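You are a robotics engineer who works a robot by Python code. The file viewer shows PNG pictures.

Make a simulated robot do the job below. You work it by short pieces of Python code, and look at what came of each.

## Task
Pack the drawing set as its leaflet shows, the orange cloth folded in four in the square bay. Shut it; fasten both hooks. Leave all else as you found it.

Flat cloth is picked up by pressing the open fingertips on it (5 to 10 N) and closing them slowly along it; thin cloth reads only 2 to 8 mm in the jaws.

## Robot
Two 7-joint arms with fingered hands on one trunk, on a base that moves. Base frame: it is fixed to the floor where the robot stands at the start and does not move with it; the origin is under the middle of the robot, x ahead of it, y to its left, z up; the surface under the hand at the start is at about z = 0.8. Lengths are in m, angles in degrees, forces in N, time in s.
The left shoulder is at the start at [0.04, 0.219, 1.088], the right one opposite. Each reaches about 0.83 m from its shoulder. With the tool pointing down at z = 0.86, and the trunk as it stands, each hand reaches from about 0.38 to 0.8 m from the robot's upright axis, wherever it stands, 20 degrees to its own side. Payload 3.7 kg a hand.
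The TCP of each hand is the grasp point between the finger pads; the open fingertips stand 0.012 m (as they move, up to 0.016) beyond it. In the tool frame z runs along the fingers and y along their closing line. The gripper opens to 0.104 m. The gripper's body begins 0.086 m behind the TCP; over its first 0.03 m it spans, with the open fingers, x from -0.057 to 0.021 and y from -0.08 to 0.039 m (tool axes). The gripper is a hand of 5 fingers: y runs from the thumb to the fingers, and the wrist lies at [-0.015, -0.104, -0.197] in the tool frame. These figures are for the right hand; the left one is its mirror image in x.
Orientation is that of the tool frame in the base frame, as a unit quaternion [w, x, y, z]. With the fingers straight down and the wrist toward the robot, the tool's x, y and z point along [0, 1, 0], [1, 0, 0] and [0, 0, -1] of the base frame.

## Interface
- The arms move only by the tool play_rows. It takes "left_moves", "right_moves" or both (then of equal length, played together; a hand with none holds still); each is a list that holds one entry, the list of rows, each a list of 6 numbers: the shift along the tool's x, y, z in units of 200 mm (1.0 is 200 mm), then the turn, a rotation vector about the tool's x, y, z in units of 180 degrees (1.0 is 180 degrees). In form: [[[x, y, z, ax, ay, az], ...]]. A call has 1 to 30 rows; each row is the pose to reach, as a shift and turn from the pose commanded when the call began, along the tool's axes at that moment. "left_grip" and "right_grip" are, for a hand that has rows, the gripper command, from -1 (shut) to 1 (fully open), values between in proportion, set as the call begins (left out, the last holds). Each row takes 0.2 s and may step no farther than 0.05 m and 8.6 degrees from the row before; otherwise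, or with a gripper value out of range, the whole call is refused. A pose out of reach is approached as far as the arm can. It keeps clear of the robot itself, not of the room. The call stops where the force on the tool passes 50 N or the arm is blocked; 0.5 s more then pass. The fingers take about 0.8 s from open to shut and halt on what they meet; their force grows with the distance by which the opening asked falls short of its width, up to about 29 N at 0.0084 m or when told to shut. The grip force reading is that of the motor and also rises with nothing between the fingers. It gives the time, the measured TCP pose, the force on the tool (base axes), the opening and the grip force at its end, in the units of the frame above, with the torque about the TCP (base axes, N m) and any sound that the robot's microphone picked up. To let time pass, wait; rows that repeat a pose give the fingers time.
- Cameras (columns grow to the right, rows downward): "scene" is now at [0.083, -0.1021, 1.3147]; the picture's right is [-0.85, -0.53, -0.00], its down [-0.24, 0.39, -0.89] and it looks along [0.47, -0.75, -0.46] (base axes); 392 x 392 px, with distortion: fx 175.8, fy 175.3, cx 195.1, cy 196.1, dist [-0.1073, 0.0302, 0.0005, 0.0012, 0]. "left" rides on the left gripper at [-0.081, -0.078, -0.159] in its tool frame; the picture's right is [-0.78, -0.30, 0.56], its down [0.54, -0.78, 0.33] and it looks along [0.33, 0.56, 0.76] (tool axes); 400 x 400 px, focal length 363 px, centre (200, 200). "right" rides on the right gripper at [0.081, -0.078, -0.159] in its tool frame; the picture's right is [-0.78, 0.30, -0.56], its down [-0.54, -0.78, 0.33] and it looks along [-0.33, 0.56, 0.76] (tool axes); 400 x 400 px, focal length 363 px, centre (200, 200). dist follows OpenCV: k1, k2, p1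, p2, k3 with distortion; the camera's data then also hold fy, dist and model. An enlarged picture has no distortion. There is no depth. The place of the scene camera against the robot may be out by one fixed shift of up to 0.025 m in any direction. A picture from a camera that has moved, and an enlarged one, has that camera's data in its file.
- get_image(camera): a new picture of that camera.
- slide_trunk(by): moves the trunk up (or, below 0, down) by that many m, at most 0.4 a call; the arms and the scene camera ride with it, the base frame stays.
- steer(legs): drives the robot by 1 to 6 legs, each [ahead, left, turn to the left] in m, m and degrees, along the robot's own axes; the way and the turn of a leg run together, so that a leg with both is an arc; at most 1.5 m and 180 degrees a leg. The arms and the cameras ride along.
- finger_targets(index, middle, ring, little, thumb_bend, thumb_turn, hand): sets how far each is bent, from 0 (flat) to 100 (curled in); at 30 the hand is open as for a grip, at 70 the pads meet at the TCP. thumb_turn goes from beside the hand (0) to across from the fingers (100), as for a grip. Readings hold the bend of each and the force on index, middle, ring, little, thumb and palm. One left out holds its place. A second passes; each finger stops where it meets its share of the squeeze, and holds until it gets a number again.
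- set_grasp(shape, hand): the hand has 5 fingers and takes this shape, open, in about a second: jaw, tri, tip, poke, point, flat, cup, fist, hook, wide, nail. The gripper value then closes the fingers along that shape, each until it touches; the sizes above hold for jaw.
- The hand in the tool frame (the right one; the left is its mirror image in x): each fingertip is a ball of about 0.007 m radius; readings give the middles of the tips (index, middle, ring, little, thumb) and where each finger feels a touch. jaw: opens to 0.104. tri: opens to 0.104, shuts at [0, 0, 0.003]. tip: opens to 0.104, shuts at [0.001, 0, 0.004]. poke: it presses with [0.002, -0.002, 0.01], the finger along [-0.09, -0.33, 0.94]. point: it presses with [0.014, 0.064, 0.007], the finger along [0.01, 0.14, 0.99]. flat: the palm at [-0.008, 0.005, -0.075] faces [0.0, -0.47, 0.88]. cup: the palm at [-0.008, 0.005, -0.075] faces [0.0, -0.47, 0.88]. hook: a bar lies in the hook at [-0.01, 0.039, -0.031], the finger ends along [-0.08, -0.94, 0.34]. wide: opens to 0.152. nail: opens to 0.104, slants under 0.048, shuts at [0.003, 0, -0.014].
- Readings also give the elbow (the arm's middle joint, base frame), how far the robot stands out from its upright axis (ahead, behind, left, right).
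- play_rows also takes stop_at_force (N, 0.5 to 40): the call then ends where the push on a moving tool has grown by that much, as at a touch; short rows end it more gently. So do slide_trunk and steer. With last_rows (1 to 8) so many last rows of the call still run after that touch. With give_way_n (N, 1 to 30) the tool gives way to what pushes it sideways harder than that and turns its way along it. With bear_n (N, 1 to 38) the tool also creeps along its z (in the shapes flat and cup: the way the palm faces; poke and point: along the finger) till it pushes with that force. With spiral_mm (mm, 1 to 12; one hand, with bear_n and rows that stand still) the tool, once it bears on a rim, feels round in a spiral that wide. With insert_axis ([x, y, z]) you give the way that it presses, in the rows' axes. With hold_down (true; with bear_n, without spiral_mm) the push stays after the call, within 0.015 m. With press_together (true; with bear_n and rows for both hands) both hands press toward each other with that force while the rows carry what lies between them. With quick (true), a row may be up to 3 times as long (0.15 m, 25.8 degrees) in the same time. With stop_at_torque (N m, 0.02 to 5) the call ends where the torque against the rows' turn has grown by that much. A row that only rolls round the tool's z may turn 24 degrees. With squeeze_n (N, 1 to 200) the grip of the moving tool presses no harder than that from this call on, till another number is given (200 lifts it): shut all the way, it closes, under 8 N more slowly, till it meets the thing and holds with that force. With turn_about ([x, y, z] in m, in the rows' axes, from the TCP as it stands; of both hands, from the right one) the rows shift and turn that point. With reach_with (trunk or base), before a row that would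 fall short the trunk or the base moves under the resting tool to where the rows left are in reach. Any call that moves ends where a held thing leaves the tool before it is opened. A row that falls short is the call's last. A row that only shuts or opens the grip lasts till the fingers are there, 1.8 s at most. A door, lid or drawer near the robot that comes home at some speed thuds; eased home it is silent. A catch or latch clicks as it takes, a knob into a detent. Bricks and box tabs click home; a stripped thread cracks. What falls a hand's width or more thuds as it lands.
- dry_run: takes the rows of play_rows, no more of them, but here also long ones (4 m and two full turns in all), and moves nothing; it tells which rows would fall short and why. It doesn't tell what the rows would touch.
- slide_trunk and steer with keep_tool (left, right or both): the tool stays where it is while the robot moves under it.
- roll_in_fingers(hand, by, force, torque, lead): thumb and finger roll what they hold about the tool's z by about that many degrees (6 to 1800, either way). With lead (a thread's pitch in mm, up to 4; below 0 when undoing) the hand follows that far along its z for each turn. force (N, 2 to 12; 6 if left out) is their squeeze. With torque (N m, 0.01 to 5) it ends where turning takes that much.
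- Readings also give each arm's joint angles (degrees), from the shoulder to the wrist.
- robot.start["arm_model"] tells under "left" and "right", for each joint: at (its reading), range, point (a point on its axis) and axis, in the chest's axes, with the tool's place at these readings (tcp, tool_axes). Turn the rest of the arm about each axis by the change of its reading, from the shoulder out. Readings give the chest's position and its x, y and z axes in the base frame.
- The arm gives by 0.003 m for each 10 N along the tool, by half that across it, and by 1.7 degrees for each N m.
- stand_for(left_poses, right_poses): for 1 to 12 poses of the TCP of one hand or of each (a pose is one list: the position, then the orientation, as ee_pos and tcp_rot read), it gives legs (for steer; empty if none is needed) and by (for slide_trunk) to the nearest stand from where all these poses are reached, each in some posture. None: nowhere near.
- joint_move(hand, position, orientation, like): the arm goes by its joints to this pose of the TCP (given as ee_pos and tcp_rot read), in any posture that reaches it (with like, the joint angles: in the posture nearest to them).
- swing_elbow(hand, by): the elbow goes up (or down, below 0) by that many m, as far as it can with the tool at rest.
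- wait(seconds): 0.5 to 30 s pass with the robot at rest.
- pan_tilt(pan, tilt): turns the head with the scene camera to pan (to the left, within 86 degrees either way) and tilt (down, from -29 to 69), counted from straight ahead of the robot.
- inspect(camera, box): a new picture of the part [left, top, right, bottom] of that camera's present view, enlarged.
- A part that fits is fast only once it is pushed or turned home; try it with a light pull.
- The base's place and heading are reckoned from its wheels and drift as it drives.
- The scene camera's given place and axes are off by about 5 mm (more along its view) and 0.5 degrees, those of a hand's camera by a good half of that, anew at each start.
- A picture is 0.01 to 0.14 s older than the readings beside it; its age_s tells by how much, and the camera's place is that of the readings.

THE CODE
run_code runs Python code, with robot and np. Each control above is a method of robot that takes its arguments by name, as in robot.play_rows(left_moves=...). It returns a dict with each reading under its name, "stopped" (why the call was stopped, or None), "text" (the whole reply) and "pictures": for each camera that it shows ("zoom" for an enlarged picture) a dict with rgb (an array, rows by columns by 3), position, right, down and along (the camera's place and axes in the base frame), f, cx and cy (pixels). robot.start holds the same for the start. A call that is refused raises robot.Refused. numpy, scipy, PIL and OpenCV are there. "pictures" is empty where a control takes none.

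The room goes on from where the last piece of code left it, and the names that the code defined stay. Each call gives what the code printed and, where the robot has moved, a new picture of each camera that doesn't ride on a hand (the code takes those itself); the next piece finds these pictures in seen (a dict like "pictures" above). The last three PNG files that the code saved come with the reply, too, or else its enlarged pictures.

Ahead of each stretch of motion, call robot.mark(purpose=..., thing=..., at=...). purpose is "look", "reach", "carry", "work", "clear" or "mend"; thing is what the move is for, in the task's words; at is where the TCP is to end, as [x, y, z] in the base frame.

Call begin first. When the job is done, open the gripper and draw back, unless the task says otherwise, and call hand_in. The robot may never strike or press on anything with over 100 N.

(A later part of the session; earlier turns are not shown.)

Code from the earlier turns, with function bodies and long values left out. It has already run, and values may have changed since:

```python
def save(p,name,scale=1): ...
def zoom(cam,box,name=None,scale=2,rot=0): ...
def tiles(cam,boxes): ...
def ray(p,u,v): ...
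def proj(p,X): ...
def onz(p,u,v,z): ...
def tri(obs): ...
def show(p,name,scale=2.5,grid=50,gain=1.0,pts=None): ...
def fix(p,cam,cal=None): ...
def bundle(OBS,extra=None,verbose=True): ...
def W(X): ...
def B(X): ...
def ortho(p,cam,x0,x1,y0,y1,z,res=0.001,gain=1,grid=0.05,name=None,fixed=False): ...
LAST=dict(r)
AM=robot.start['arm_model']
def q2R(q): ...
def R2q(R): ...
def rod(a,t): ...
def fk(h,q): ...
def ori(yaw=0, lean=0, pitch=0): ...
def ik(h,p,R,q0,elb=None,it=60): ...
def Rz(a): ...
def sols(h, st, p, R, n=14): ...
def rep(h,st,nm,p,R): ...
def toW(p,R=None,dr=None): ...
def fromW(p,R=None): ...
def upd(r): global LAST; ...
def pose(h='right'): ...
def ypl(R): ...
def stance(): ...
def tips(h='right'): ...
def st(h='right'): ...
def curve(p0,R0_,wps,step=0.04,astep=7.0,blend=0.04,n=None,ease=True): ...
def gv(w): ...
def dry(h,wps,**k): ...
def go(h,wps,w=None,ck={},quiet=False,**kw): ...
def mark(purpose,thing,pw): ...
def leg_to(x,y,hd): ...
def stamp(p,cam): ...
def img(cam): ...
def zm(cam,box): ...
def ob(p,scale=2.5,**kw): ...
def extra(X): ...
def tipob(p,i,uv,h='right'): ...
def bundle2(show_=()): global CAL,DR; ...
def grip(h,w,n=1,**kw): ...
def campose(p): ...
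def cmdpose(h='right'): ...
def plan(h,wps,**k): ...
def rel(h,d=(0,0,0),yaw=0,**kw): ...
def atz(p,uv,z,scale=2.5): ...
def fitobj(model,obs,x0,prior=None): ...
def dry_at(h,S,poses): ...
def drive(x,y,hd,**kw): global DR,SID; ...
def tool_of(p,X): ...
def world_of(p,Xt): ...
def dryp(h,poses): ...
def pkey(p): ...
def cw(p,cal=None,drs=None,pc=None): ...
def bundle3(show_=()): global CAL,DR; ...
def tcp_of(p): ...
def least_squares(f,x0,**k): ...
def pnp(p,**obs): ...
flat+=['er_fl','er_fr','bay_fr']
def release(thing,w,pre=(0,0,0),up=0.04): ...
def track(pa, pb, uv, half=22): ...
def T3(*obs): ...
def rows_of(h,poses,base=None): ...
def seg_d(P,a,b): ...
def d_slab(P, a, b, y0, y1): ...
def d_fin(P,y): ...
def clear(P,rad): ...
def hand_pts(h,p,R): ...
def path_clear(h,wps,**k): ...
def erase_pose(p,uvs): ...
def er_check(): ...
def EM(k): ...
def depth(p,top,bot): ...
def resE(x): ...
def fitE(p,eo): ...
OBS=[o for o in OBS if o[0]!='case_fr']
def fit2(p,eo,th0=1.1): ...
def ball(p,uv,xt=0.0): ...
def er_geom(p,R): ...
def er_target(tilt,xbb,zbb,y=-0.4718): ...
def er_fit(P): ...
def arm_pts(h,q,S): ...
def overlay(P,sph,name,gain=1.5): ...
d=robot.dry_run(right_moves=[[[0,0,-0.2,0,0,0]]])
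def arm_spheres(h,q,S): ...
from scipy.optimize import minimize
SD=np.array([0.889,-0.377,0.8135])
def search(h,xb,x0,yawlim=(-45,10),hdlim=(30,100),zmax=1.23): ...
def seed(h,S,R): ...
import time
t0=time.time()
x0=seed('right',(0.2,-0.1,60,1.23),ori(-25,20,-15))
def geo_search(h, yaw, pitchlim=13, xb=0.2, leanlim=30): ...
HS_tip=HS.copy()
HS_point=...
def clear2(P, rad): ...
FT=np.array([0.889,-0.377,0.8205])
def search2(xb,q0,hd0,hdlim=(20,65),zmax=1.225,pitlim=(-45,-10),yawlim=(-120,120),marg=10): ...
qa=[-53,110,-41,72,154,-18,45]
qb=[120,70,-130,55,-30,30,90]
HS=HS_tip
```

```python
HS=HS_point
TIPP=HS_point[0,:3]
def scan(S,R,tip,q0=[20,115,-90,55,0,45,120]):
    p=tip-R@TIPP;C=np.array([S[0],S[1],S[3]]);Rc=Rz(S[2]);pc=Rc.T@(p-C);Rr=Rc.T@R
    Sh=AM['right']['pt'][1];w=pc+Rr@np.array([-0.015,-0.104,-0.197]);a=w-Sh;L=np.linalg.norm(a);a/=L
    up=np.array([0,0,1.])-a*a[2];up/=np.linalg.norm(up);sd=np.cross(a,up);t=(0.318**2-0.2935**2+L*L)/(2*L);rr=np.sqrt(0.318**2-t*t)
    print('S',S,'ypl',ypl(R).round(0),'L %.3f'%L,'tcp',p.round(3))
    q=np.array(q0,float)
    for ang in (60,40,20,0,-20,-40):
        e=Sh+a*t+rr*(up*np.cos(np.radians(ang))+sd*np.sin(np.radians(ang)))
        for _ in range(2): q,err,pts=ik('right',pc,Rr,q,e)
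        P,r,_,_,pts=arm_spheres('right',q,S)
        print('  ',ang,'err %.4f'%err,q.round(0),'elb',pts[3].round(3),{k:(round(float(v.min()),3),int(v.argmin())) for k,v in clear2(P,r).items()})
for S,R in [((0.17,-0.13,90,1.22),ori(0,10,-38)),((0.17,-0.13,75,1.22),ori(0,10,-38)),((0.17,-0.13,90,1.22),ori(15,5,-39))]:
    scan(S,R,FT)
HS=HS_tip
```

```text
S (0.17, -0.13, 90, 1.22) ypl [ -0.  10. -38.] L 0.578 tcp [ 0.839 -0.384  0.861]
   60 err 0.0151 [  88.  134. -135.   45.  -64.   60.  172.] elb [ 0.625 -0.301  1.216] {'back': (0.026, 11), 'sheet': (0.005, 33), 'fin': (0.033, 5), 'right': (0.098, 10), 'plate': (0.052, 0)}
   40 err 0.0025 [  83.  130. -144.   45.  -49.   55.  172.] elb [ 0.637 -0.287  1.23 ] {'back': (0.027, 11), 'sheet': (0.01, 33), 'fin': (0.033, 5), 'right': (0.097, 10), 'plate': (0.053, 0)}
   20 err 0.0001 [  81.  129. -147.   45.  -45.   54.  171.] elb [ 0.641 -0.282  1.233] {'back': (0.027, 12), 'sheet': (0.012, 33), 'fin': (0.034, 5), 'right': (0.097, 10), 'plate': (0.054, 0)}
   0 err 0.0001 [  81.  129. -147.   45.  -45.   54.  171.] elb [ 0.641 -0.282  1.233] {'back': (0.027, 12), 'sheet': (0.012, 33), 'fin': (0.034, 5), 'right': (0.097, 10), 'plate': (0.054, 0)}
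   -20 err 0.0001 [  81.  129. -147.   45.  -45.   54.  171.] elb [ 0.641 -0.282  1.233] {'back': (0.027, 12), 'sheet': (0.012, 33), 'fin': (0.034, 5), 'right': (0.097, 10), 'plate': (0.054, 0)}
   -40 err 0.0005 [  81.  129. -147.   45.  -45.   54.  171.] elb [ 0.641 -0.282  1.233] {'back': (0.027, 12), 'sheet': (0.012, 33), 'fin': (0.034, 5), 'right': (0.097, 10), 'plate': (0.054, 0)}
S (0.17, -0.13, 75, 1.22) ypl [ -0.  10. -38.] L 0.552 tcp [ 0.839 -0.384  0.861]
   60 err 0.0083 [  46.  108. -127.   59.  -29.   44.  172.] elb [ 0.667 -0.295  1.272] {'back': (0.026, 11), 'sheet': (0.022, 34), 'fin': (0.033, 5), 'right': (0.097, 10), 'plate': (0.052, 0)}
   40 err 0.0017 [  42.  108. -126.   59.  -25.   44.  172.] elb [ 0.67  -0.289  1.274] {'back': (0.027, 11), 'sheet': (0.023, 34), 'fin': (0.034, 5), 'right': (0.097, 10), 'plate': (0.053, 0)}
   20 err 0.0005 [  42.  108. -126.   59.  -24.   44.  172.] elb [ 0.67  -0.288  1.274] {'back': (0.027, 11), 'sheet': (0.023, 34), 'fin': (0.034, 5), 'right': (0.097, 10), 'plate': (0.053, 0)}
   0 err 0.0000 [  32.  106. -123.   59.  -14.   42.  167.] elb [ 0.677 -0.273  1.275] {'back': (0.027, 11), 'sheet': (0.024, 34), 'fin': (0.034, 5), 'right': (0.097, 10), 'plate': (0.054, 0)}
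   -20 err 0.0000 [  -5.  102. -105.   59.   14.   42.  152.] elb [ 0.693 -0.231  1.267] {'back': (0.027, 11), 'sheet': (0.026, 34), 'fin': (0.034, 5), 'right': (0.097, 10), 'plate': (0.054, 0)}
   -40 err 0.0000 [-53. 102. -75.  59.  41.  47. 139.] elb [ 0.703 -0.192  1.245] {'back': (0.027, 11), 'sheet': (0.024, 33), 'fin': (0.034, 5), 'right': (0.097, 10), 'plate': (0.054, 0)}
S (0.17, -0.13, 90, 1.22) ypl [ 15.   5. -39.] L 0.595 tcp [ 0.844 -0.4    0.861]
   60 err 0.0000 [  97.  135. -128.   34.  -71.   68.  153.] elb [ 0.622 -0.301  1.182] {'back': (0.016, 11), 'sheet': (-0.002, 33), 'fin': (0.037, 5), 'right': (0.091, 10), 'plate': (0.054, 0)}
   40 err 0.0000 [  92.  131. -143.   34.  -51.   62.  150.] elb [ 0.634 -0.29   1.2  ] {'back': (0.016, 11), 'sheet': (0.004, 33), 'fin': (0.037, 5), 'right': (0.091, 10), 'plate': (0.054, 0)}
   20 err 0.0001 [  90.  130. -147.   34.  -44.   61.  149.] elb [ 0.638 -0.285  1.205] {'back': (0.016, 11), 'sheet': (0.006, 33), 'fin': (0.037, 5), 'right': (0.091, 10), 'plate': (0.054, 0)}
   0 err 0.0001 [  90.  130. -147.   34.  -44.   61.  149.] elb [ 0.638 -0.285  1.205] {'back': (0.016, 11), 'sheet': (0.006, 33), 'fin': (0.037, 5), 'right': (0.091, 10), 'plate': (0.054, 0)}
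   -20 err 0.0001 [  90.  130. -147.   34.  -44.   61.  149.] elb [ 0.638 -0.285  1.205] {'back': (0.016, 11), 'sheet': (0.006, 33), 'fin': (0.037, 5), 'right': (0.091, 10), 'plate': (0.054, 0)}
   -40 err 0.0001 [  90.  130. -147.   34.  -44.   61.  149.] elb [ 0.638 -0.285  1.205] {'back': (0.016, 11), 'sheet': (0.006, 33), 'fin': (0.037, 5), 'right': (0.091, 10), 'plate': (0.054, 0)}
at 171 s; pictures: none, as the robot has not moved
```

```python
def remap(p,R,Sa,Sb):
    M=Rz(Sb[2]-Sa[2]);return M@(np.array(p,float)-[Sa[0],Sa[1],Sa[3]])+[Sb[0],Sb[1],Sb[3]],M@R
def manifold(S,p,R,q0,n=14,ds=12,sgn=-1,cl=clear2):
    C=np.array([S[0],S[1],S[3]]);Rc=Rz(S[2]);pc=Rc.T@(p-C);Rr=Rc.T@R
    q,err,_=ik('right',pc,Rr,q0);prev=None
    for i in range(n):
        P,r,_,_,pts=arm_spheres('right',q,S)
        print('  err %.4f'%err,q.round(0),'elb',pts[3].round(3),{k:round(float(v.min()),3) for k,v in cl(P,r).items()})
        pp,RR,pts,ax=fk('right',q);J=np.vstack([np.cross(ax,pp-pts).T,0.2*ax.T]);nv=np.linalg.svd(J)[2][-1]
        if prev is None: nv*=sgn*np.sign(nv[0])
        else: nv*=np.sign(nv@prev)
        prev=nv;q,err,_=ik('right',pc,Rr,q+nv*ds*2)
HS=HS_point
S1=np.array([0.17,-0.13,66,1.203]);Rd=ori(8,8,-38)
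pH=np.array([0.87,-0.31,1.115])-Rd@TIPP
pN,RN=remap(pH,Rd,S1,stance());print(pN,ypl(RN))
print('raised');manifold(S1,pH,Rd,[90,115,-120,70,-30,60,150],n=11)
print('down');manifold(S1,FT-Rd@TIPP,Rd,[90,115,-130,60,-30,50,160],n=11)
HS=HS_tip
b=cmdpose()
wps=[(b[0]+[0,0.03,0.06],None),(pN,RN)]
dry('right',wps);path_clear('right',wps)
```

```text
[ 0.4676 -0.2942  1.155 ] [-37.3779   8.     -38.    ]
raised
  err 0.0001 [  6. 141. -70.  71. -27.  74. 172.] elb [ 0.573 -0.286  1.438] {'back': 0.042, 'sheet': 0.087, 'fin': 0.142, 'right': 0.161, 'plate': 0.307}
  err 0.0000 [ -6. 144. -77.  71. -11.  70. 162.] elb [ 0.581 -0.24   1.446] {'back': 0.042, 'sheet': 0.087, 'fin': 0.142, 'right': 0.161, 'plate': 0.307}
  err 0.0000 [-17. 145. -84.  71.   6.  70. 151.] elb [ 0.594 -0.196  1.442] {'back': 0.042, 'sheet': 0.087, 'fin': 0.142, 'right': 0.161, 'plate': 0.307}
  err 0.0000 [-28. 145. -91.  71.  23.  72. 141.] elb [ 0.61  -0.156  1.425] {'back': 0.042, 'sheet': 0.087, 'fin': 0.142, 'right': 0.161, 'plate': 0.307}
  err 0.0000 [-40. 145. -99.  71.  39.  78. 132.] elb [ 0.629 -0.122  1.397] {'back': 0.042, 'sheet': 0.087, 'fin': 0.142, 'right': 0.161, 'plate': 0.307}
  err 0.0000 [ -52.  142. -107.   71.   54.   85.  124.] elb [ 0.65  -0.099  1.357] {'back': 0.042, 'sheet': 0.087, 'fin': 0.142, 'right': 0.161, 'plate': 0.307}
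  err 0.0001 [ -64.  139. -114.   71.   69.   95.  119.] elb [ 0.669 -0.09   1.31 ] {'back': 0.042, 'sheet': 0.087, 'fin': 0.142, 'right': 0.161, 'plate': 0.307}
  err 0.0001 [ -66.  138. -115.   71.   71.   97.  119.] elb [ 0.671 -0.09   1.304] {'back': 0.042, 'sheet': 0.087, 'fin': 0.142, 'right': 0.161, 'plate': 0.307}
  err 0.0001 [ -66.  138. -115.   71.   71.   97.  119.] elb [ 0.671 -0.09   1.304] {'back': 0.042, 'sheet': 0.087, 'fin': 0.142, 'right': 0.161, 'plate': 0.307}
  err 0.0001 [ -66.  138. -115.   71.   71.   97.  119.] elb [ 0.671 -0.09   1.304] {'back': 0.042, 'sheet': 0.087, 'fin': 0.142, 'right': 0.161, 'plate': 0.307}
  err 0.0001 [ -66.  138. -115.   71.   71.   97.  119.] elb [ 0.671 -0.09   1.304] {'back': 0.042, 'sheet': 0.087, 'fin': 0.142, 'right': 0.161, 'plate': 0.307}
down
  err 0.0014 [ 22. 106. -94.  62. -36.  46. 172.] elb [ 0.656 -0.334  1.269] {'back': 0.023, 'sheet': 0.02, 'fin': 0.034, 'right': 0.094, 'plate': 0.053}
  err 0.0000 [  4. 106. -86.  62. -23.  43. 166.] elb [ 0.665 -0.312  1.275] {'back': 0.023, 'sheet': 0.022, 'fin': 0.034, 'right': 0.094, 'plate': 0.054}
  err 0.0000 [-12. 107. -78.  62. -10.  42. 159.] elb [ 0.674 -0.291  1.276] {'back': 0.023, 'sheet': 0.024, 'fin': 0.034, 'right': 0.094, 'plate': 0.054}
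  err 0.0000 [-28. 108. -72.  62.   5.  42. 150.] elb [ 0.682 -0.268  1.273] {'back': 0.023, 'sheet': 0.024, 'fin': 0.034, 'right': 0.094, 'plate': 0.054}
  err 0.0000 [-43. 110. -67.  62.  20.  43. 142.] elb [ 0.69  -0.243  1.266] {'back': 0.023, 'sheet': 0.025, 'fin': 0.034, 'right': 0.094, 'plate': 0.054}
  err 0.0000 [-58. 113. -63.  62.  36.  46. 134.] elb [ 0.696 -0.218  1.253] {'back': 0.023, 'sheet': 0.024, 'fin': 0.034, 'right': 0.094, 'plate': 0.054}
  err 0.0001 [-66. 114. -62.  62.  45.  48. 130.] elb [ 0.699 -0.205  1.243] {'back': 0.023, 'sheet': 0.022, 'fin': 0.034, 'right': 0.094, 'plate': 0.054}
  err 0.0001 [-66. 114. -62.  62.  45.  48. 130.] elb [ 0.699 -0.205  1.243] {'back': 0.023, 'sheet': 0.022, 'fin': 0.034, 'right': 0.094, 'plate': 0.054}
  err 0.0001 [-66. 114. -62.  62.  45.  48. 130.] elb [ 0.699 -0.205  1.243] {'back': 0.023, 'sheet': 0.022, 'fin': 0.034, 'right': 0.094, 'plate': 0.054}
  err 0.0001 [-66. 114. -62.  62.  45.  48. 130.] elb [ 0.699 -0.205  1.243] {'back': 0.023, 'sheet': 0.022, 'fin': 0.034, 'right': 0.094, 'plate': 0.054}
  err 0.0001 [-66. 114. -62.  62.  45.  48. 130.] elb [ 0.699 -0.205  1.243] {'back': 0.023, 'sheet': 0.022, 'fin': 0.034, 'right': 0.094, 'plate': 0.054}
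11 rows: every row is in reach
{'back': 0.373, 'right': 0.027, 'sheet': 0.196, 'fin': 0.217, 'lid': 0.11}
at 171 s; pictures: scene
```

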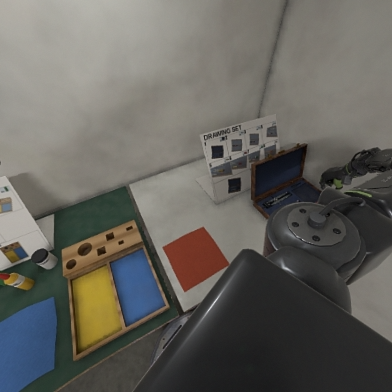

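```python
mark('reach','screwdriver',pN)
go('right',wps)
r=upd(robot.set_grasp(shape='point',hand='right'));st();print(r['right_fingertips'],r['stands out'])
HS=HS_point
S3=zm('scene',[250,60,392,202]);
p_,R_,pts,ax=arm_pts('right',np.array(LAST['right_joint angles']),stance())
Ph,rh=hand_pts('right',*pose())
overlay(S3,[(a,b,'red') for a,b in zip(Ph,rh)]+[(pts[4]+(pts[5]-pts[4])*t,0.046,'yellow') for t in (0,0.33,0.66,1)],'s2.png')
P1=img('right');show(P1,'p1.png')
```

```text
t 174.1 stop None | right p [ 0.4665 -0.2937  1.154 ] ypl [-37.5   8.1 -37.8] F [ 0.1  0.1 -0.2] w 0.0237 gf 0.2 ff [0.0, 0.0, 0.1, 0.0, 0.0, 0.0]
   q [0.6, 144.3, -74.7, 73.9, -18.5, 70.2, 166.8] elbow [ 0.34  -0.069  1.45 ] stance [ 0.149  0.307 20.622  1.201]
   extra {"right joints allow a turn about the tool's z of": [10.0, -60.0]}
t 175.7 stop None | right p [ 0.4665 -0.2937  1.1541] ypl [-37.6   8.3 -37.8] F [-0.5 -0.6  0.2] w 0.0001 gf 0.0 ff [0.1, 0.0, 0.0, 0.0, 0.0, 0.0]
   q [0.6, 144.3, -74.7, 74.0, -18.5, 70.2, 166.8] elbow [ 0.34  -0.069  1.45 ] stance [ 0.149  0.307 20.622  1.201]
[[0.0144, 0.0657, -0.001], [-0.0088, -0.0079, -0.0517], [-0.0249, -0.0101, -0.0576], [-0.0368, -0.0093, -0.0612], [0.0185, 0.0324, -0.0272]] [0.502, 0.315, 0.312, 0.763]
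at 176 s; pictures: scene, s2.png, p1.png
```

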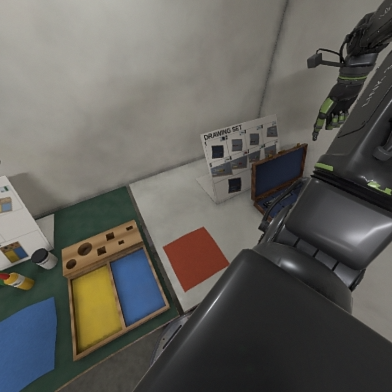

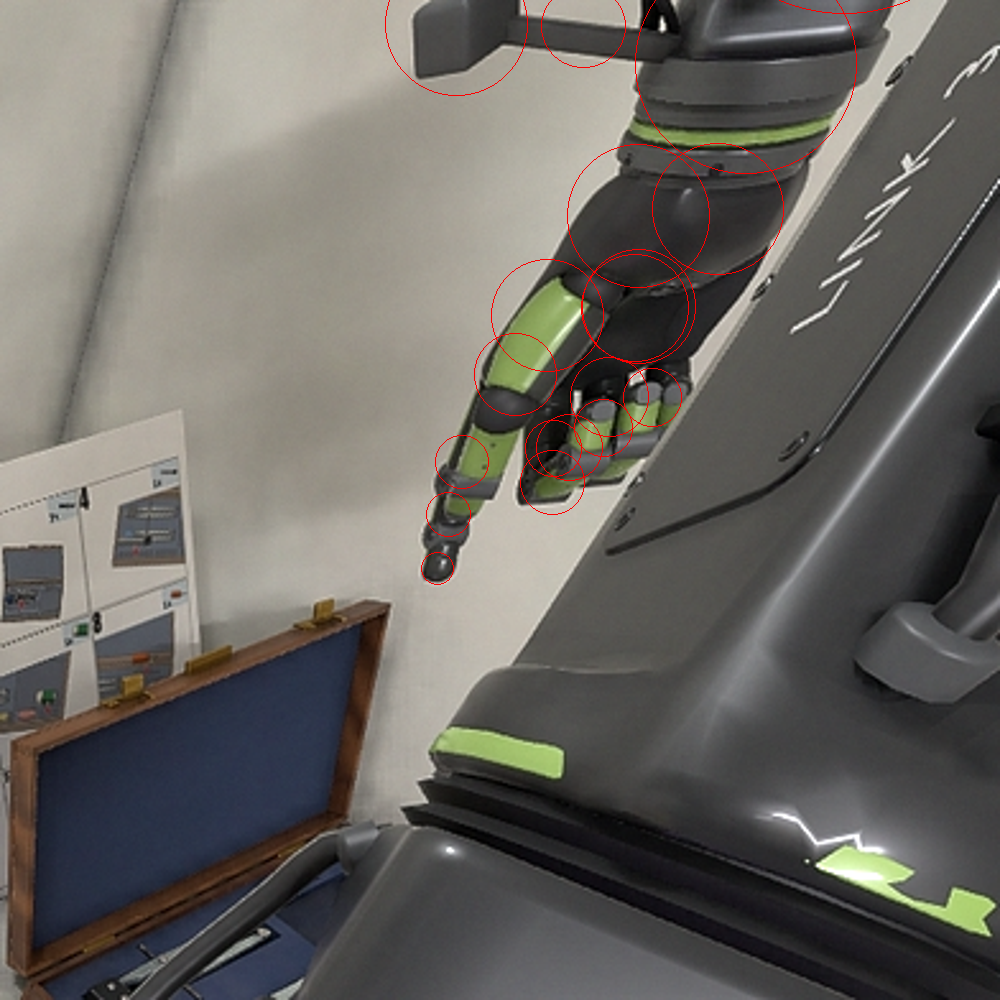

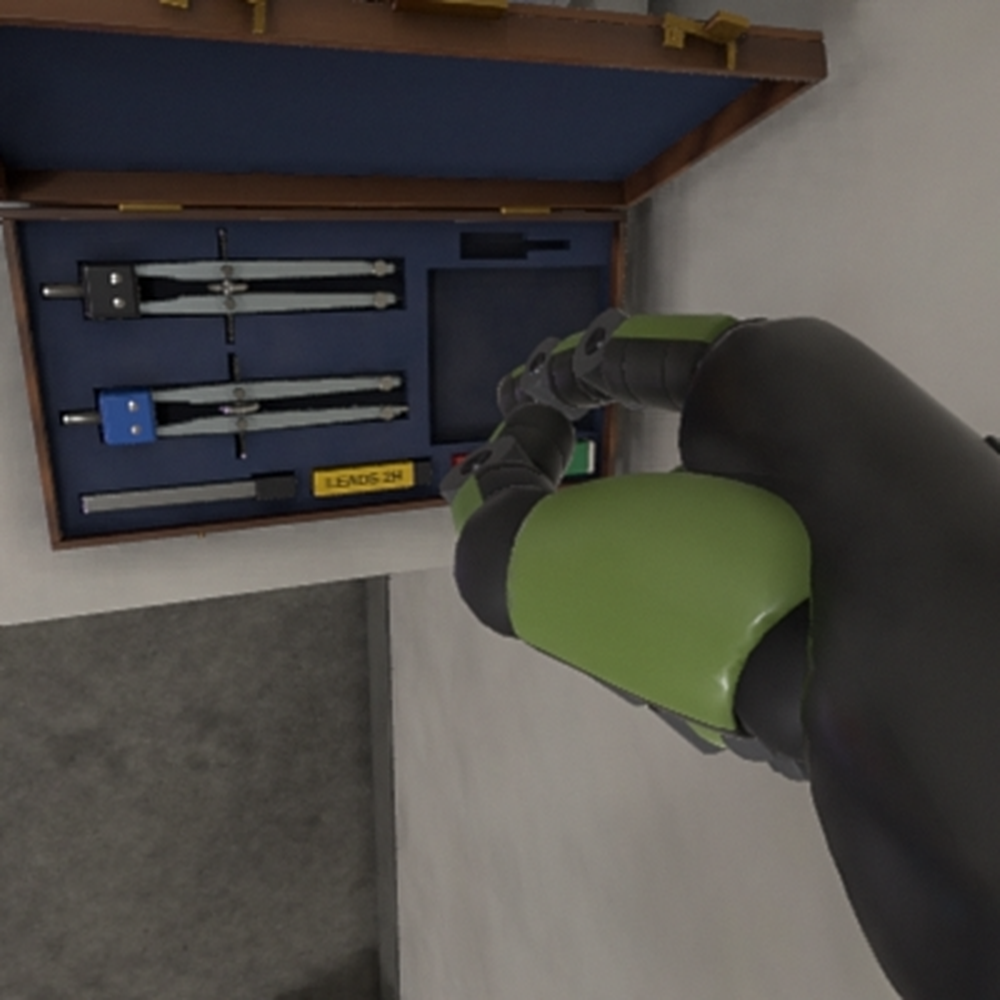

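```python
H1=zm('right',[250,0,340,90]);show(H1,'h1.png',gain=1.6)
H2=zm('right',[50,0,220,170]);show(H2,'h2.png',gain=1.6)
H3=zm('scene',[245,135,315,205]);show(H3,'h3.png',gain=1.4)
```

```text
at 176 s; pictures: h1.png, h2.png, h3.png
```

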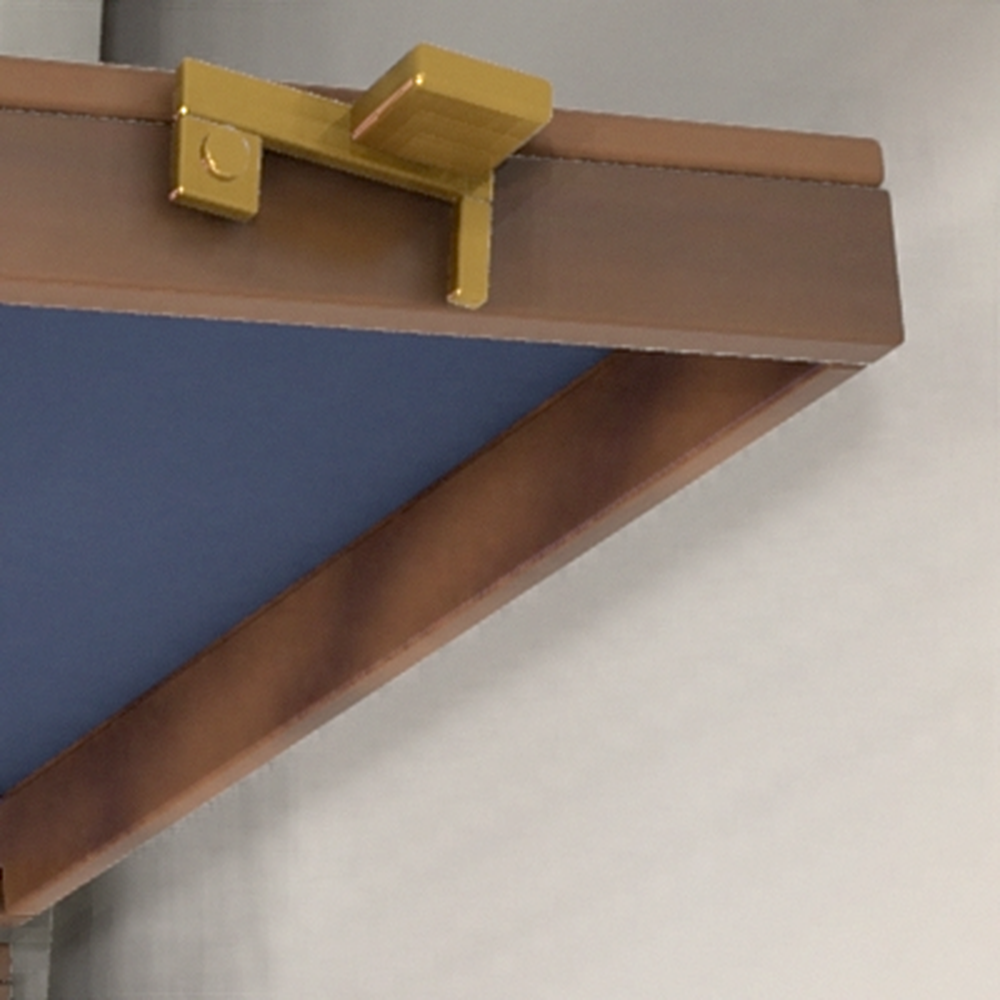

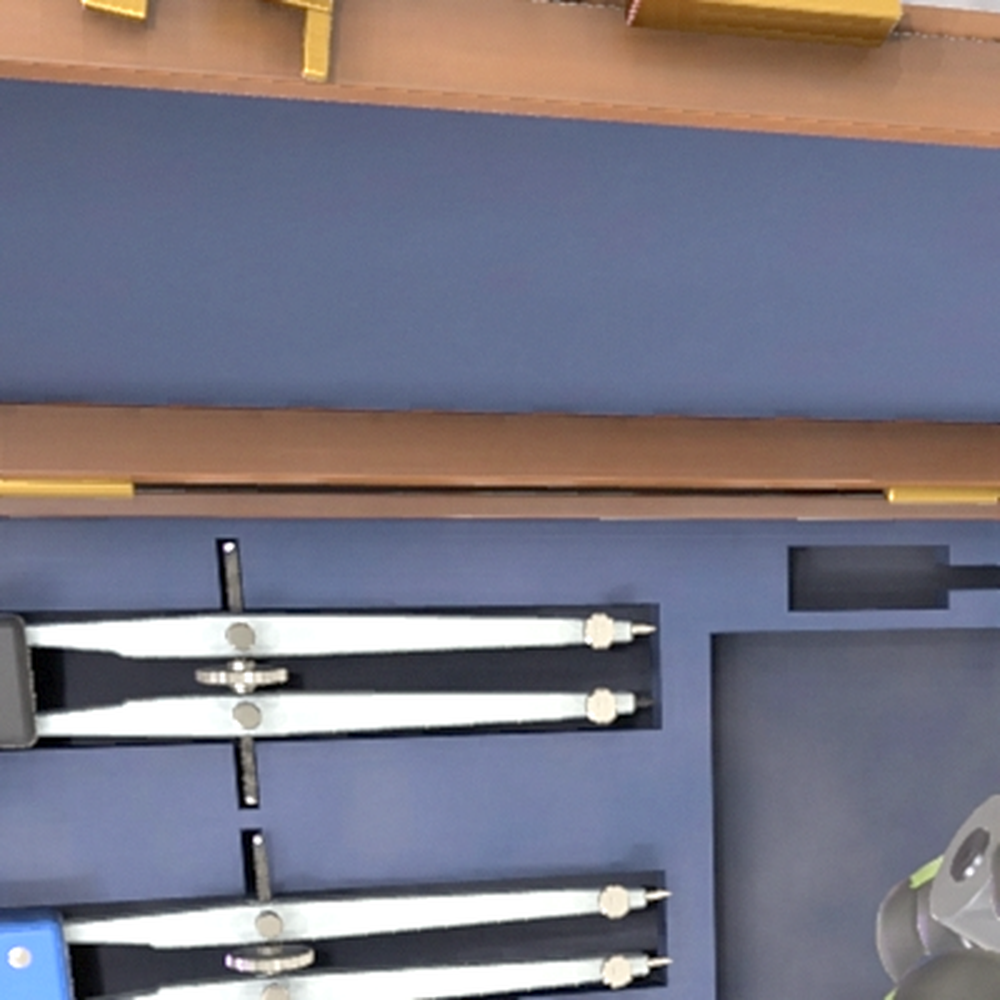

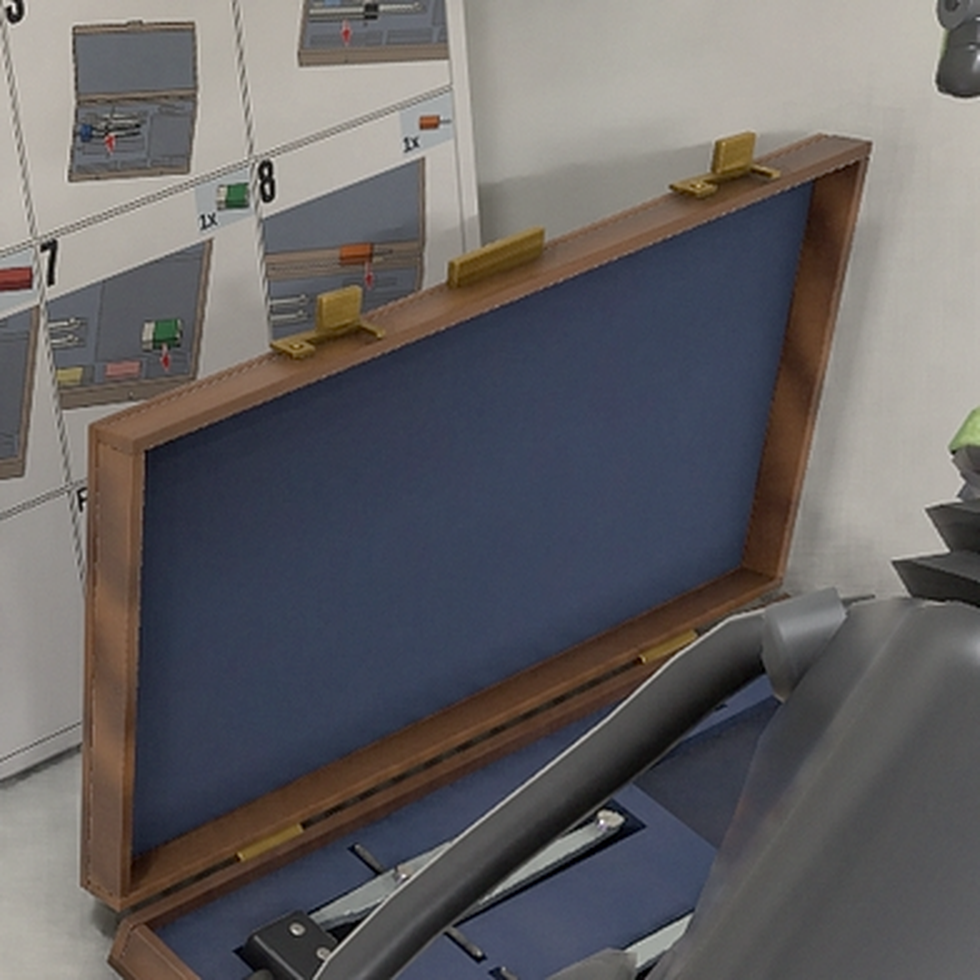

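```python
print(leg_to(0.16,-0.13,66))
mark('reach','screwdriver',remap(*pose(),stance(),[0.16,-0.13,66,1.201])[0])
r=drive(0.16,-0.13,66);print(r['text'][:300])
P2=img('right');show(P2,'p2.png',gain=1.3)
S4=img('scene');show(S4,'s4.png')
```

```text
[-0.29928328468745646, -0.3345235769411149, 45.37793197418259]
t 178.9 stop None | right p [ 0.8145 -0.3238  1.1541] ypl [  8.5   8.1 -37.9] F [-0.1  0.1  0.1] w 0.0961 gf 0.0 ff [0.1, 0.0, 0.1, 0.1, 0.0, 0.0]
   q [0.6, 144.1, -74.7, 73.7, -18.5, 70.5, 166.7] elbow [ 0.563 -0.26   1.45 ] stance [ 0.167 -0.136 66.822  1.203]
t: 178.9
left_ee_pos: [0.4221, 0.1004, 1.2965]
left_tcp_rot: [-0.002, 0.374, 0.927, 0.0]
left_wrist_force: [0.8, -0.6, -0.3]
left_wrist_torque: [0.0, -0.02, 0.01]
left_grip_width: 0.1037
left_grasp_force: 0.1
left_shape: jaw
left_bend: [30.0, 30.0, 30.0, 30.0, 30.0, 97.0]
left_finger forces: [0.0, 0
at 179 s; pictures: scene, p2.png, s4.png
```

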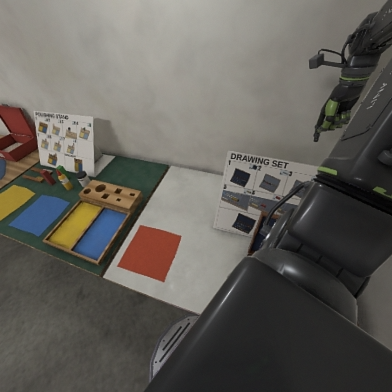

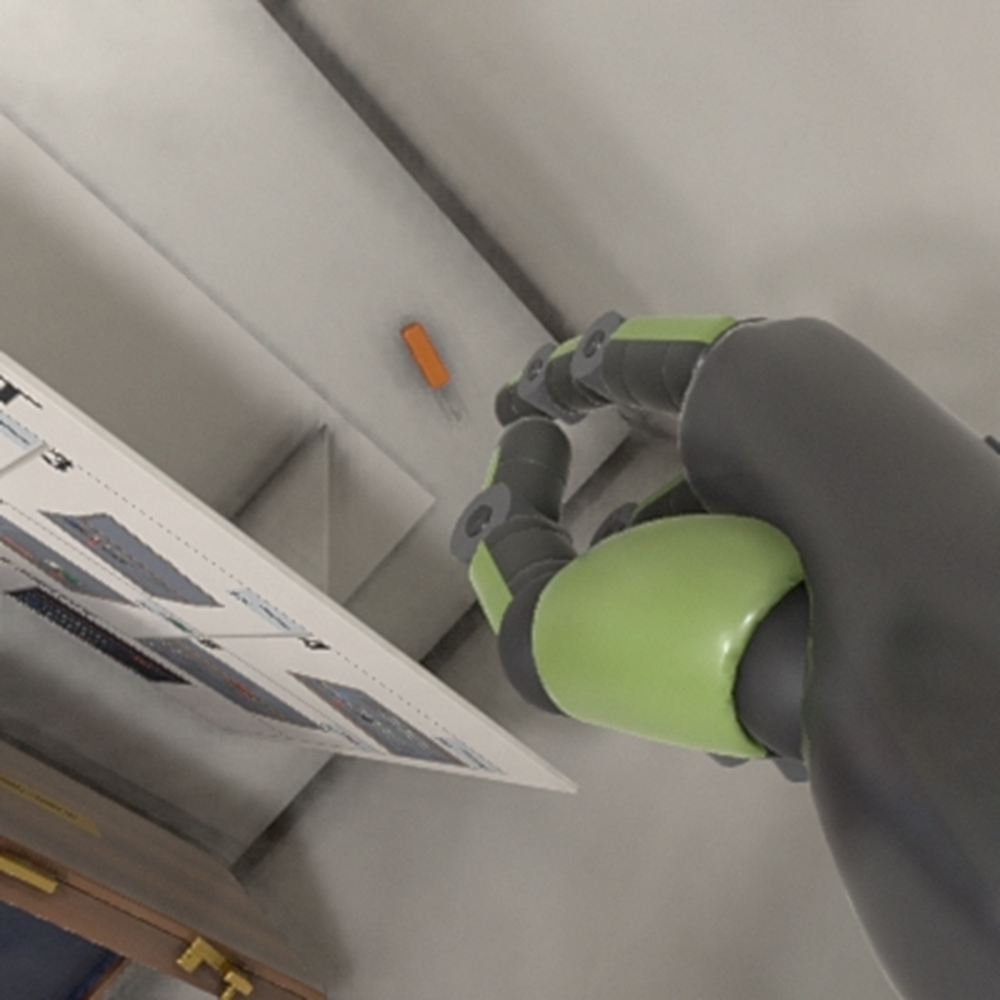

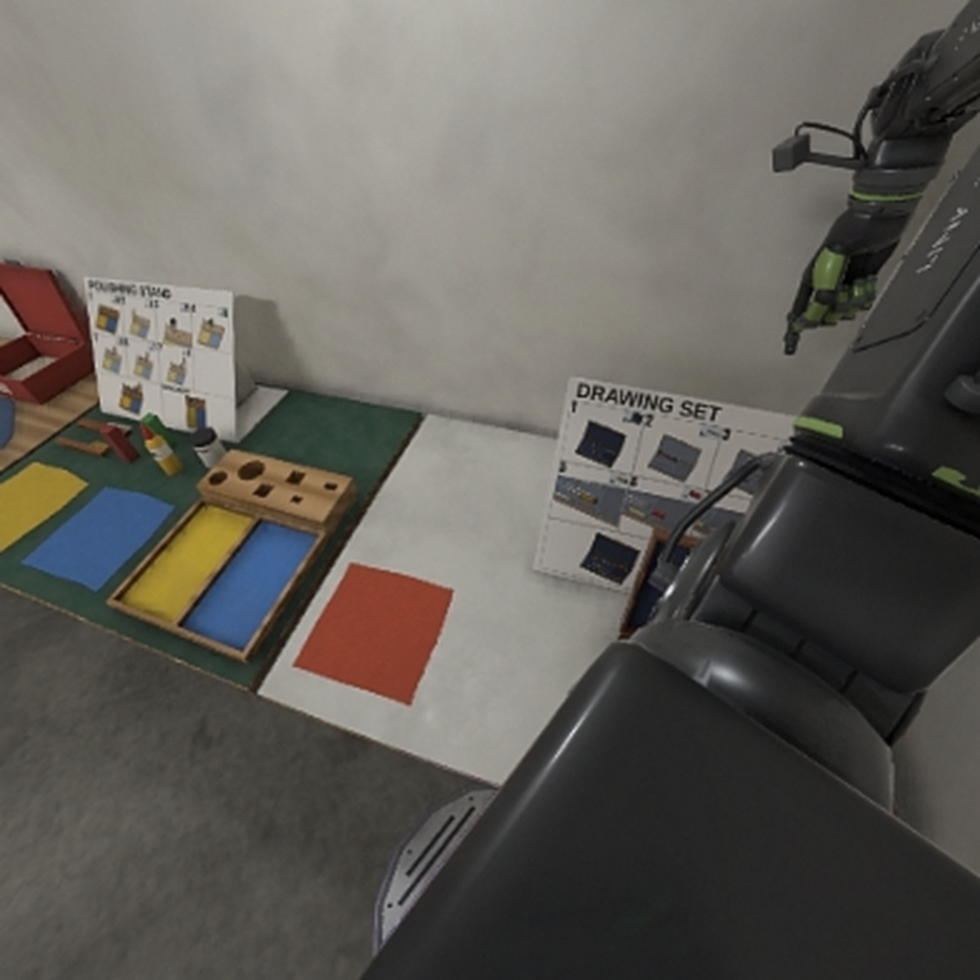

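```python
S5=zm('scene',[90,140,240,290]);show(S5,'s5.png')
P3=zm('right',[110,100,230,220]);show(P3,'p3.png',gain=1.3)
print(sorted({o[0] for o in OBS}));print(flat)
```

```text
['bar_bl', 'bar_br', 'bar_fl', 'bar_fr', 'bar_m', 'bay_bl', 'bay_br', 'bay_fl', 'bay_fr', 'bk_k1', 'bk_k2', 'bk_p1', 'bk_p2', 'bk_r1', 'bk_r2', 'bk_s1', 'bk_s2', 'bk_t1', 'bk_t2', 'br_a', 'br_b', 'br_c', 'br_d', 'br_e', 'bu_k1', 'bu_k2', 'bu_r1', 'bu_r2', 'bu_s1', 'bu_s2', 'case_bl', 'case_br', 'cl_bl', 'cl_br', 'cl_fl', 'er_bl', 'er_br', 'er_fl', 'er_fr', 'hinge1a', 'hinge1b', 'ld_bl', 'ld_br', 'ld_fl', 'ld_fr', 'lid_tl', 'lid_tr', 'lp_bl', 'pin1', 'pin2', 'pt_a', 'pt_b', 'pt_d', 'pt_e', 'pts_bl', 'pts_br', 'pts_fl', 'pts_fr', 's1_bl', 's1_br', 's1_fl', 's1_fr', 's1_nbl', 's1_nfl', 's1_xb', 's2_bl', 's2_br', 's2_fl', 's2_fr', 'sd_bl', 'sd_fl', 'x1_a', 'x1_b', 'x1_c', 'x1_d', 'x2_a', 'x2_b', 'x2_c', 'x3_a', 'x3_b', 'x3_c', 'x3_d']
['s1_bl', 's1_fl', 's1_br', 's1_fr', 's2_br', 'bay_bl', 'sd_bl', 'sd_fl', 'ld_bl', 'bar_br', 's2_bl', 's2_fl', 'bay_br', 'bay_fl', 'ld_br', 'er_br', 'bar_bl', 'pts_bl', 'x1_a', 'x1_b', 'x1_c', 'x1_d', 'x2_a', 'x2_b', 'x2_c', 's2_fr', 's1_xb', 'bar_fl', 'bar_fr', 'x3_a', 'x3_b', 'x3_c', 'x3_d', 'bar_m', 'ld_fl', 'ld_fr', 'pts_fl', 'pts_br', 'pts_fr', 'er_bl', 's1_nbl', 's1_nfl', 'er_fl', 'er_fr', 'bay_fr']
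at 179 s; pictures: s5.png, p3.png
```

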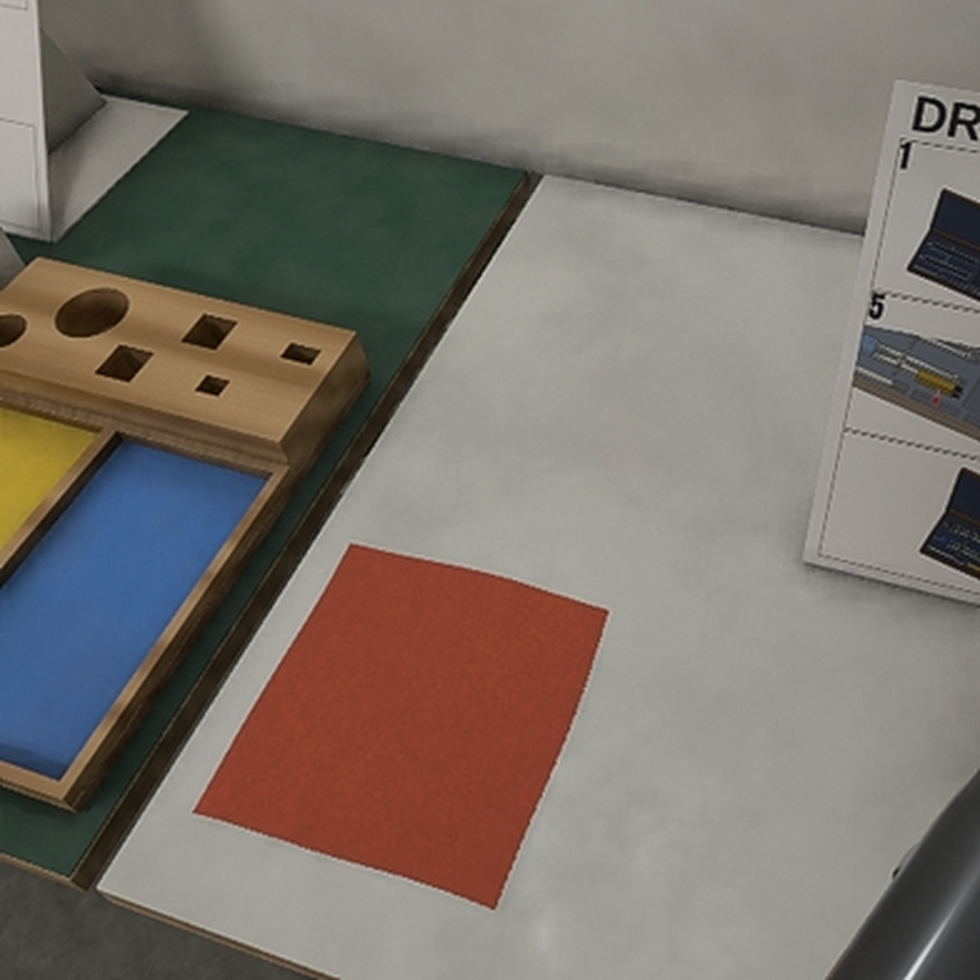

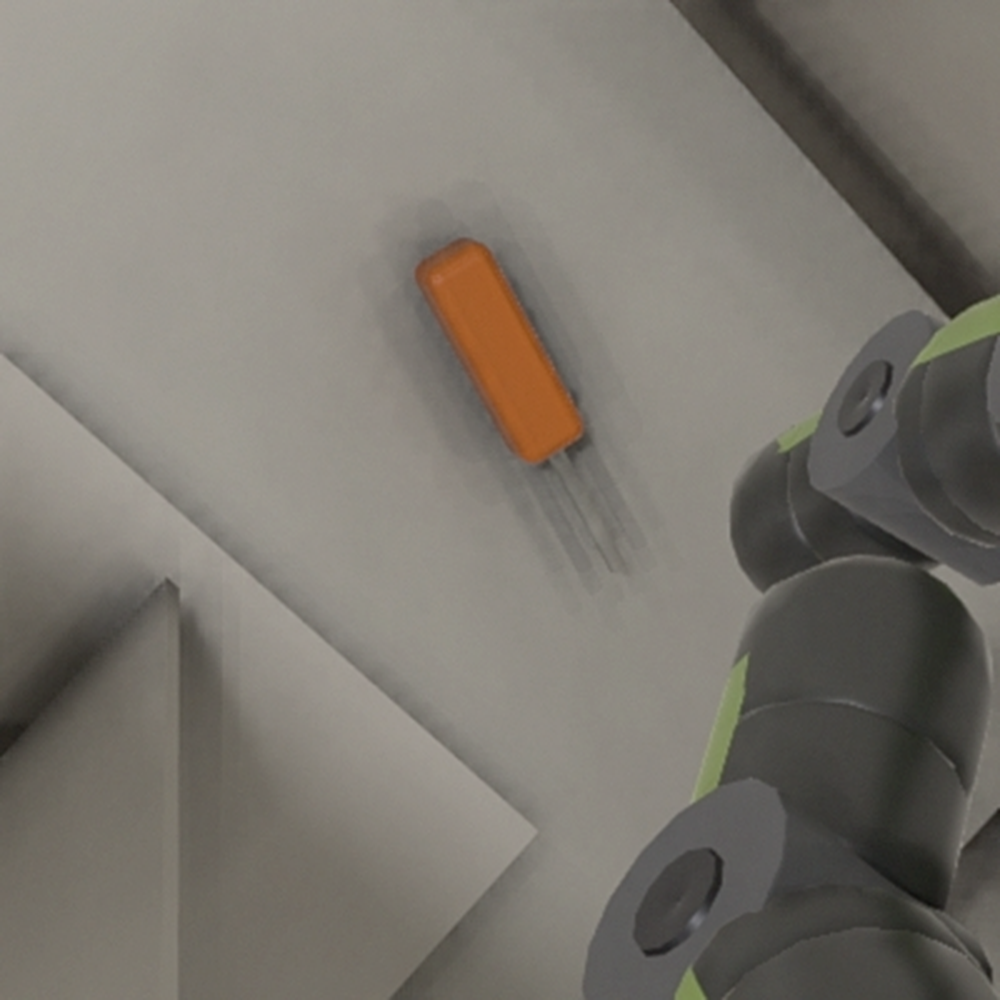

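```python
ob(S5,cl_bl=(351,544),cl_br=(609,610),cl_fl=(193,811))
bundle3()
print('cloth fr',atz(S5,(495,908),0.8006),'table bl',atz(S5,(545,174),0.8002),'table back',atz(S5,(860,235),0.8002),'table fl',atz(S5,(97,888),0.8002),'leaflet bl',atz(S5,(803,560),0.803))
print('plate corner',atz(P3,(538,831),0.8026),'plate edge',atz(P3,(5,355),0.8026),'fin foot',atz(P3,(168,579),0.8026))
print('table back edge',atz(P3,(672,3),0.8002),atz(P3,(940,310),0.8002),atz(P2,(260,3),0.8002),'table right',atz(P2,(630,437),0.8002))
print('handle',atz(P3,(462,262),0.8125),atz(P3,(554,446),0.8125),'blade tip',atz(P3,(618,572),0.8065))
def atx(p,uv,x,scale=2.5):
    a=atz(p,uv,0.5,scale);c=cw(p)['position'];return c+(a-c)*(x-c[0])/(a[0]-c[0])
print('top edge',[atz(P2,uv,1.068).round(4) for uv in [(2,352),(300,580),(578,790)]])
print('leaflet top-left from head',atx(S5,(897,80),0.784),atz(S5,(897,80),1.068))
print(pose()[0],stance())
```

```text
rms 0.47 worst [(2.8, 'pts_fr', 'right', 2), (2.1, 'pt_b', 'scene', 0), (2.0, 'bay_br', 'scene', 1), (1.9, 'sd_bl', 'scene', 0), (1.9, 'lid_tl', 'scene', 0)]
scene [-0.0016  0.0002 -0.0024] [-0.1673 -0.5644 -0.2209] [0.0011 0.01   0.0105]
left [-0.0006 -0.0008  0.0054] [ 0.1314 -0.0431 -0.0252] []
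right [-0.0002  0.0031 -0.0027] [-0.1023  0.0584 -0.0078] []
DR [ 0.0066  0.0031 -0.1395]

cloth fr [0.3878 0.0671 0.8006] table bl [0.9556 0.273  0.8002] table back [ 0.9562 -0.0108  0.8002] table fl [0.3355 0.2708 0.8002] leaflet bl [ 0.6348 -0.0375  0.803 ]
plate corner [ 0.8336 -0.4506  0.8026] plate edge [ 0.8319 -0.3194  0.8026] fin foot [ 0.8223 -0.366   0.8026]
table back edge [ 0.9566 -0.3617  0.8002] [ 0.9565 -0.4392  0.8002] [ 0.9568 -0.1946  0.8002] table right [ 0.9517 -0.5246  0.8002]
handle [ 0.8967 -0.3625  0.8125] [ 0.8857 -0.3974  0.8125] blade tip [ 0.8783 -0.4251  0.8065]
top edge [array([ 0.7912, -0.2169,  1.068 ]), array([ 0.7918, -0.3145,  1.068 ]), array([ 0.7935, -0.4491,  1.068 ])]
leaflet top-left from head [ 0.784  -0.0361  1.0649] [ 0.7793 -0.0366  1.068 ]
[ 0.8226 -0.3226  1.1541] [ 0.1747 -0.1358 66.9105  1.2026]
at 179 s; pictures: none, as the robot has not moved
```

```python
def clear2(P,rad):
    Q=P.copy();Q[:,1]=-0.367
    return {'back':0.966-P[:,0]-rad,'sheet':d_slab(Q,(0.637,0.802),(0.789,1.065),-0.447,-0.035)-0.003-rad,'fin':d_fin(Q-[0.003,0,0],-0.367)-rad,'right':P[:,1]+0.533-rad,'plate':np.hypot(np.maximum(P[:,0]-0.834,0),P[:,2]-0.803)-rad}
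HS_point[0]=[0.0144,0.0657,-0.001,0.008];HS_point[4]=[0.0185,0.030,-0.027,0.011];HS_point[5]=[0.022,0.0,-0.04,0.013];HS_point[6]=[0.015,-0.025,-0.06,0.017];HS_point[15,3]=0.045
HS=HS_point;TIPP=HS_point[0,:3].copy()
def simq(h,poses,q0,S,cl=clear2,every=1):
    q=np.array(q0,float);C=np.array([S[0],S[1],S[3]]);Rc=Rz(S[2]);m={}
    for i,(p,R) in enumerate(poses):
        q,err,_=ik(h,Rc.T@(p-C),Rc.T@R,q);P,r,pp,_,pts=arm_spheres(h,q,S)
        c={k:(round(float(v.min()),3),int(v.argmin())) for k,v in cl(P,r).items()}
        if i%every==0 or i==len(poses)-1: print(i,'err %.4f'%err,'tcp',pp.round(3),q.round(0),'elb',pts[3].round(3),c)
    return q
FT=np.array([0.893,-0.3745,0.8205])
qn=np.array(LAST['right_joint angles']);print('fk vs reading',arm_pts('right',qn,stance())[0]-pose()[0])
for Rd in (ori(8,8,-37),ori(5,10,-37)):
    wps=[(FT+[-0.002,0.015,0.14]-Rd@TIPP,Rd),(FT+[0,0,0.03]-Rd@TIPP,Rd),(FT-Rd@TIPP,Rd)]
    simq('right',curve(*pose(),wps),qn,stance(),every=3)
```

```text
fk vs reading [-0.0008 -0.0011  0.0036]
0 err 0.0000 tcp [ 0.825 -0.329  1.136] [  1. 142. -75.  75. -19.  68. 167.] elb [ 0.583 -0.265  1.442] {'back': (0.041, 11), 'sheet': (0.08, 0), 'fin': (0.132, 0), 'right': (0.16, 10), 'plate': (0.287, 0)}
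3 err 0.0000 tcp [ 0.836 -0.363  1.037] [  3. 131. -81.  75. -21.  55. 166.] elb [ 0.618 -0.289  1.399] {'back': (0.031, 11), 'sheet': (0.048, 6), 'fin': (0.095, 5), 'right': (0.125, 10), 'plate': (0.192, 0)}
6 err 0.0000 tcp [ 0.841 -0.385  0.934] [  4. 118. -86.  72. -21.  45. 165.] elb [ 0.651 -0.306  1.337] {'back': (0.026, 11), 'sheet': (0.045, 15), 'fin': (0.066, 7), 'right': (0.104, 10), 'plate': (0.1, 0)}
9 err 0.0000 tcp [ 0.842 -0.391  0.861] [  4. 108. -88.  66. -21.  40. 165.] elb [ 0.67  -0.311  1.283] {'back': (0.025, 11), 'sheet': (0.022, 34), 'fin': (0.045, 7), 'right': (0.098, 10), 'plate': (0.054, 0)}
0 err 0.0000 tcp [ 0.825 -0.328  1.136] [  0. 142. -75.  75. -19.  68. 167.] elb [ 0.583 -0.264  1.443] {'back': (0.041, 11), 'sheet': (0.08, 0), 'fin': (0.132, 0), 'right': (0.16, 10), 'plate': (0.287, 0)}
3 err 0.0000 tcp [ 0.835 -0.36   1.036] [  0. 132. -80.  76. -20.  54. 169.] elb [ 0.619 -0.281  1.401] {'back': (0.032, 11), 'sheet': (0.047, 6), 'fin': (0.095, 5), 'right': (0.127, 10), 'plate': (0.192, 0)}
6 err 0.0000 tcp [ 0.84  -0.381  0.934] [ -0. 119. -83.  73. -21.  44. 170.] elb [ 0.654 -0.295  1.34 ] {'back': (0.028, 11), 'sheet': (0.044, 15), 'fin': (0.065, 7), 'right': (0.106, 10), 'plate': (0.1, 0)}
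9 err 0.0000 tcp [ 0.841 -0.387  0.861] [ -1. 109. -84.  68. -22.  39. 171.] elb [ 0.673 -0.302  1.287] {'back': (0.027, 11), 'sheet': (0.022, 34), 'fin': (0.045, 7), 'right': (0.101, 10), 'plate': (0.054, 0)}
at 179 s; pictures: none, as the robot has not moved
```

```python
Rd=ori(8,8,-37)
def nowclear():
    P,r,pp,_,pts=arm_spheres('right',np.array(LAST['right_joint angles']),stance());P=P+(pose()[0]-pp)
    print({k:(round(float(v.min()),3),int(v.argmin())) for k,v in clear2(P,r).items()})
wps=[(FT+[-0.003,0.012,0.16]-Rd@TIPP,Rd),(FT+[-0.001,0,0.07]-Rd@TIPP,Rd)]
mark('reach','screwdriver',FT-Rd@TIPP)
if dry('right',wps): go('right',wps)
nowclear();print(tips('right')[0])
P4=zm('right',[110,80,270,240]);show(P4,'p4.png',gain=1.3)
S6=zm('scene',[230,60,392,222]);show(S6,'s6.png',gain=1.2)
```

```text
8 rows: every row is in reach
t 181.1 stop None | right p [ 0.8429 -0.3895  0.9292] ypl [  8.3   7.7 -37.2] F [-0.7 -0.4  0.1] w 0.0961 gf 0.0 ff [0.0, 0.0, 0.0, 0.0, 0.1, 0.1]
   q [-1.7, 118.1, -86.1, 70.2, -12.2, 44.7, 158.7] elbow [ 0.654 -0.291  1.335] stance [ 0.175 -0.136 66.91   1.202]
   extra {"right joints allow a turn about the tool's z of": [30.0, -50.0]}
{'back': (0.024, 11), 'sheet': (0.045, 15), 'fin': (0.066, 7), 'right': (0.099, 10), 'plate': (0.097, 0)}
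[ 0.8919 -0.3728  0.889 ]
at 181 s; pictures: scene, p4.png, s6.png
```

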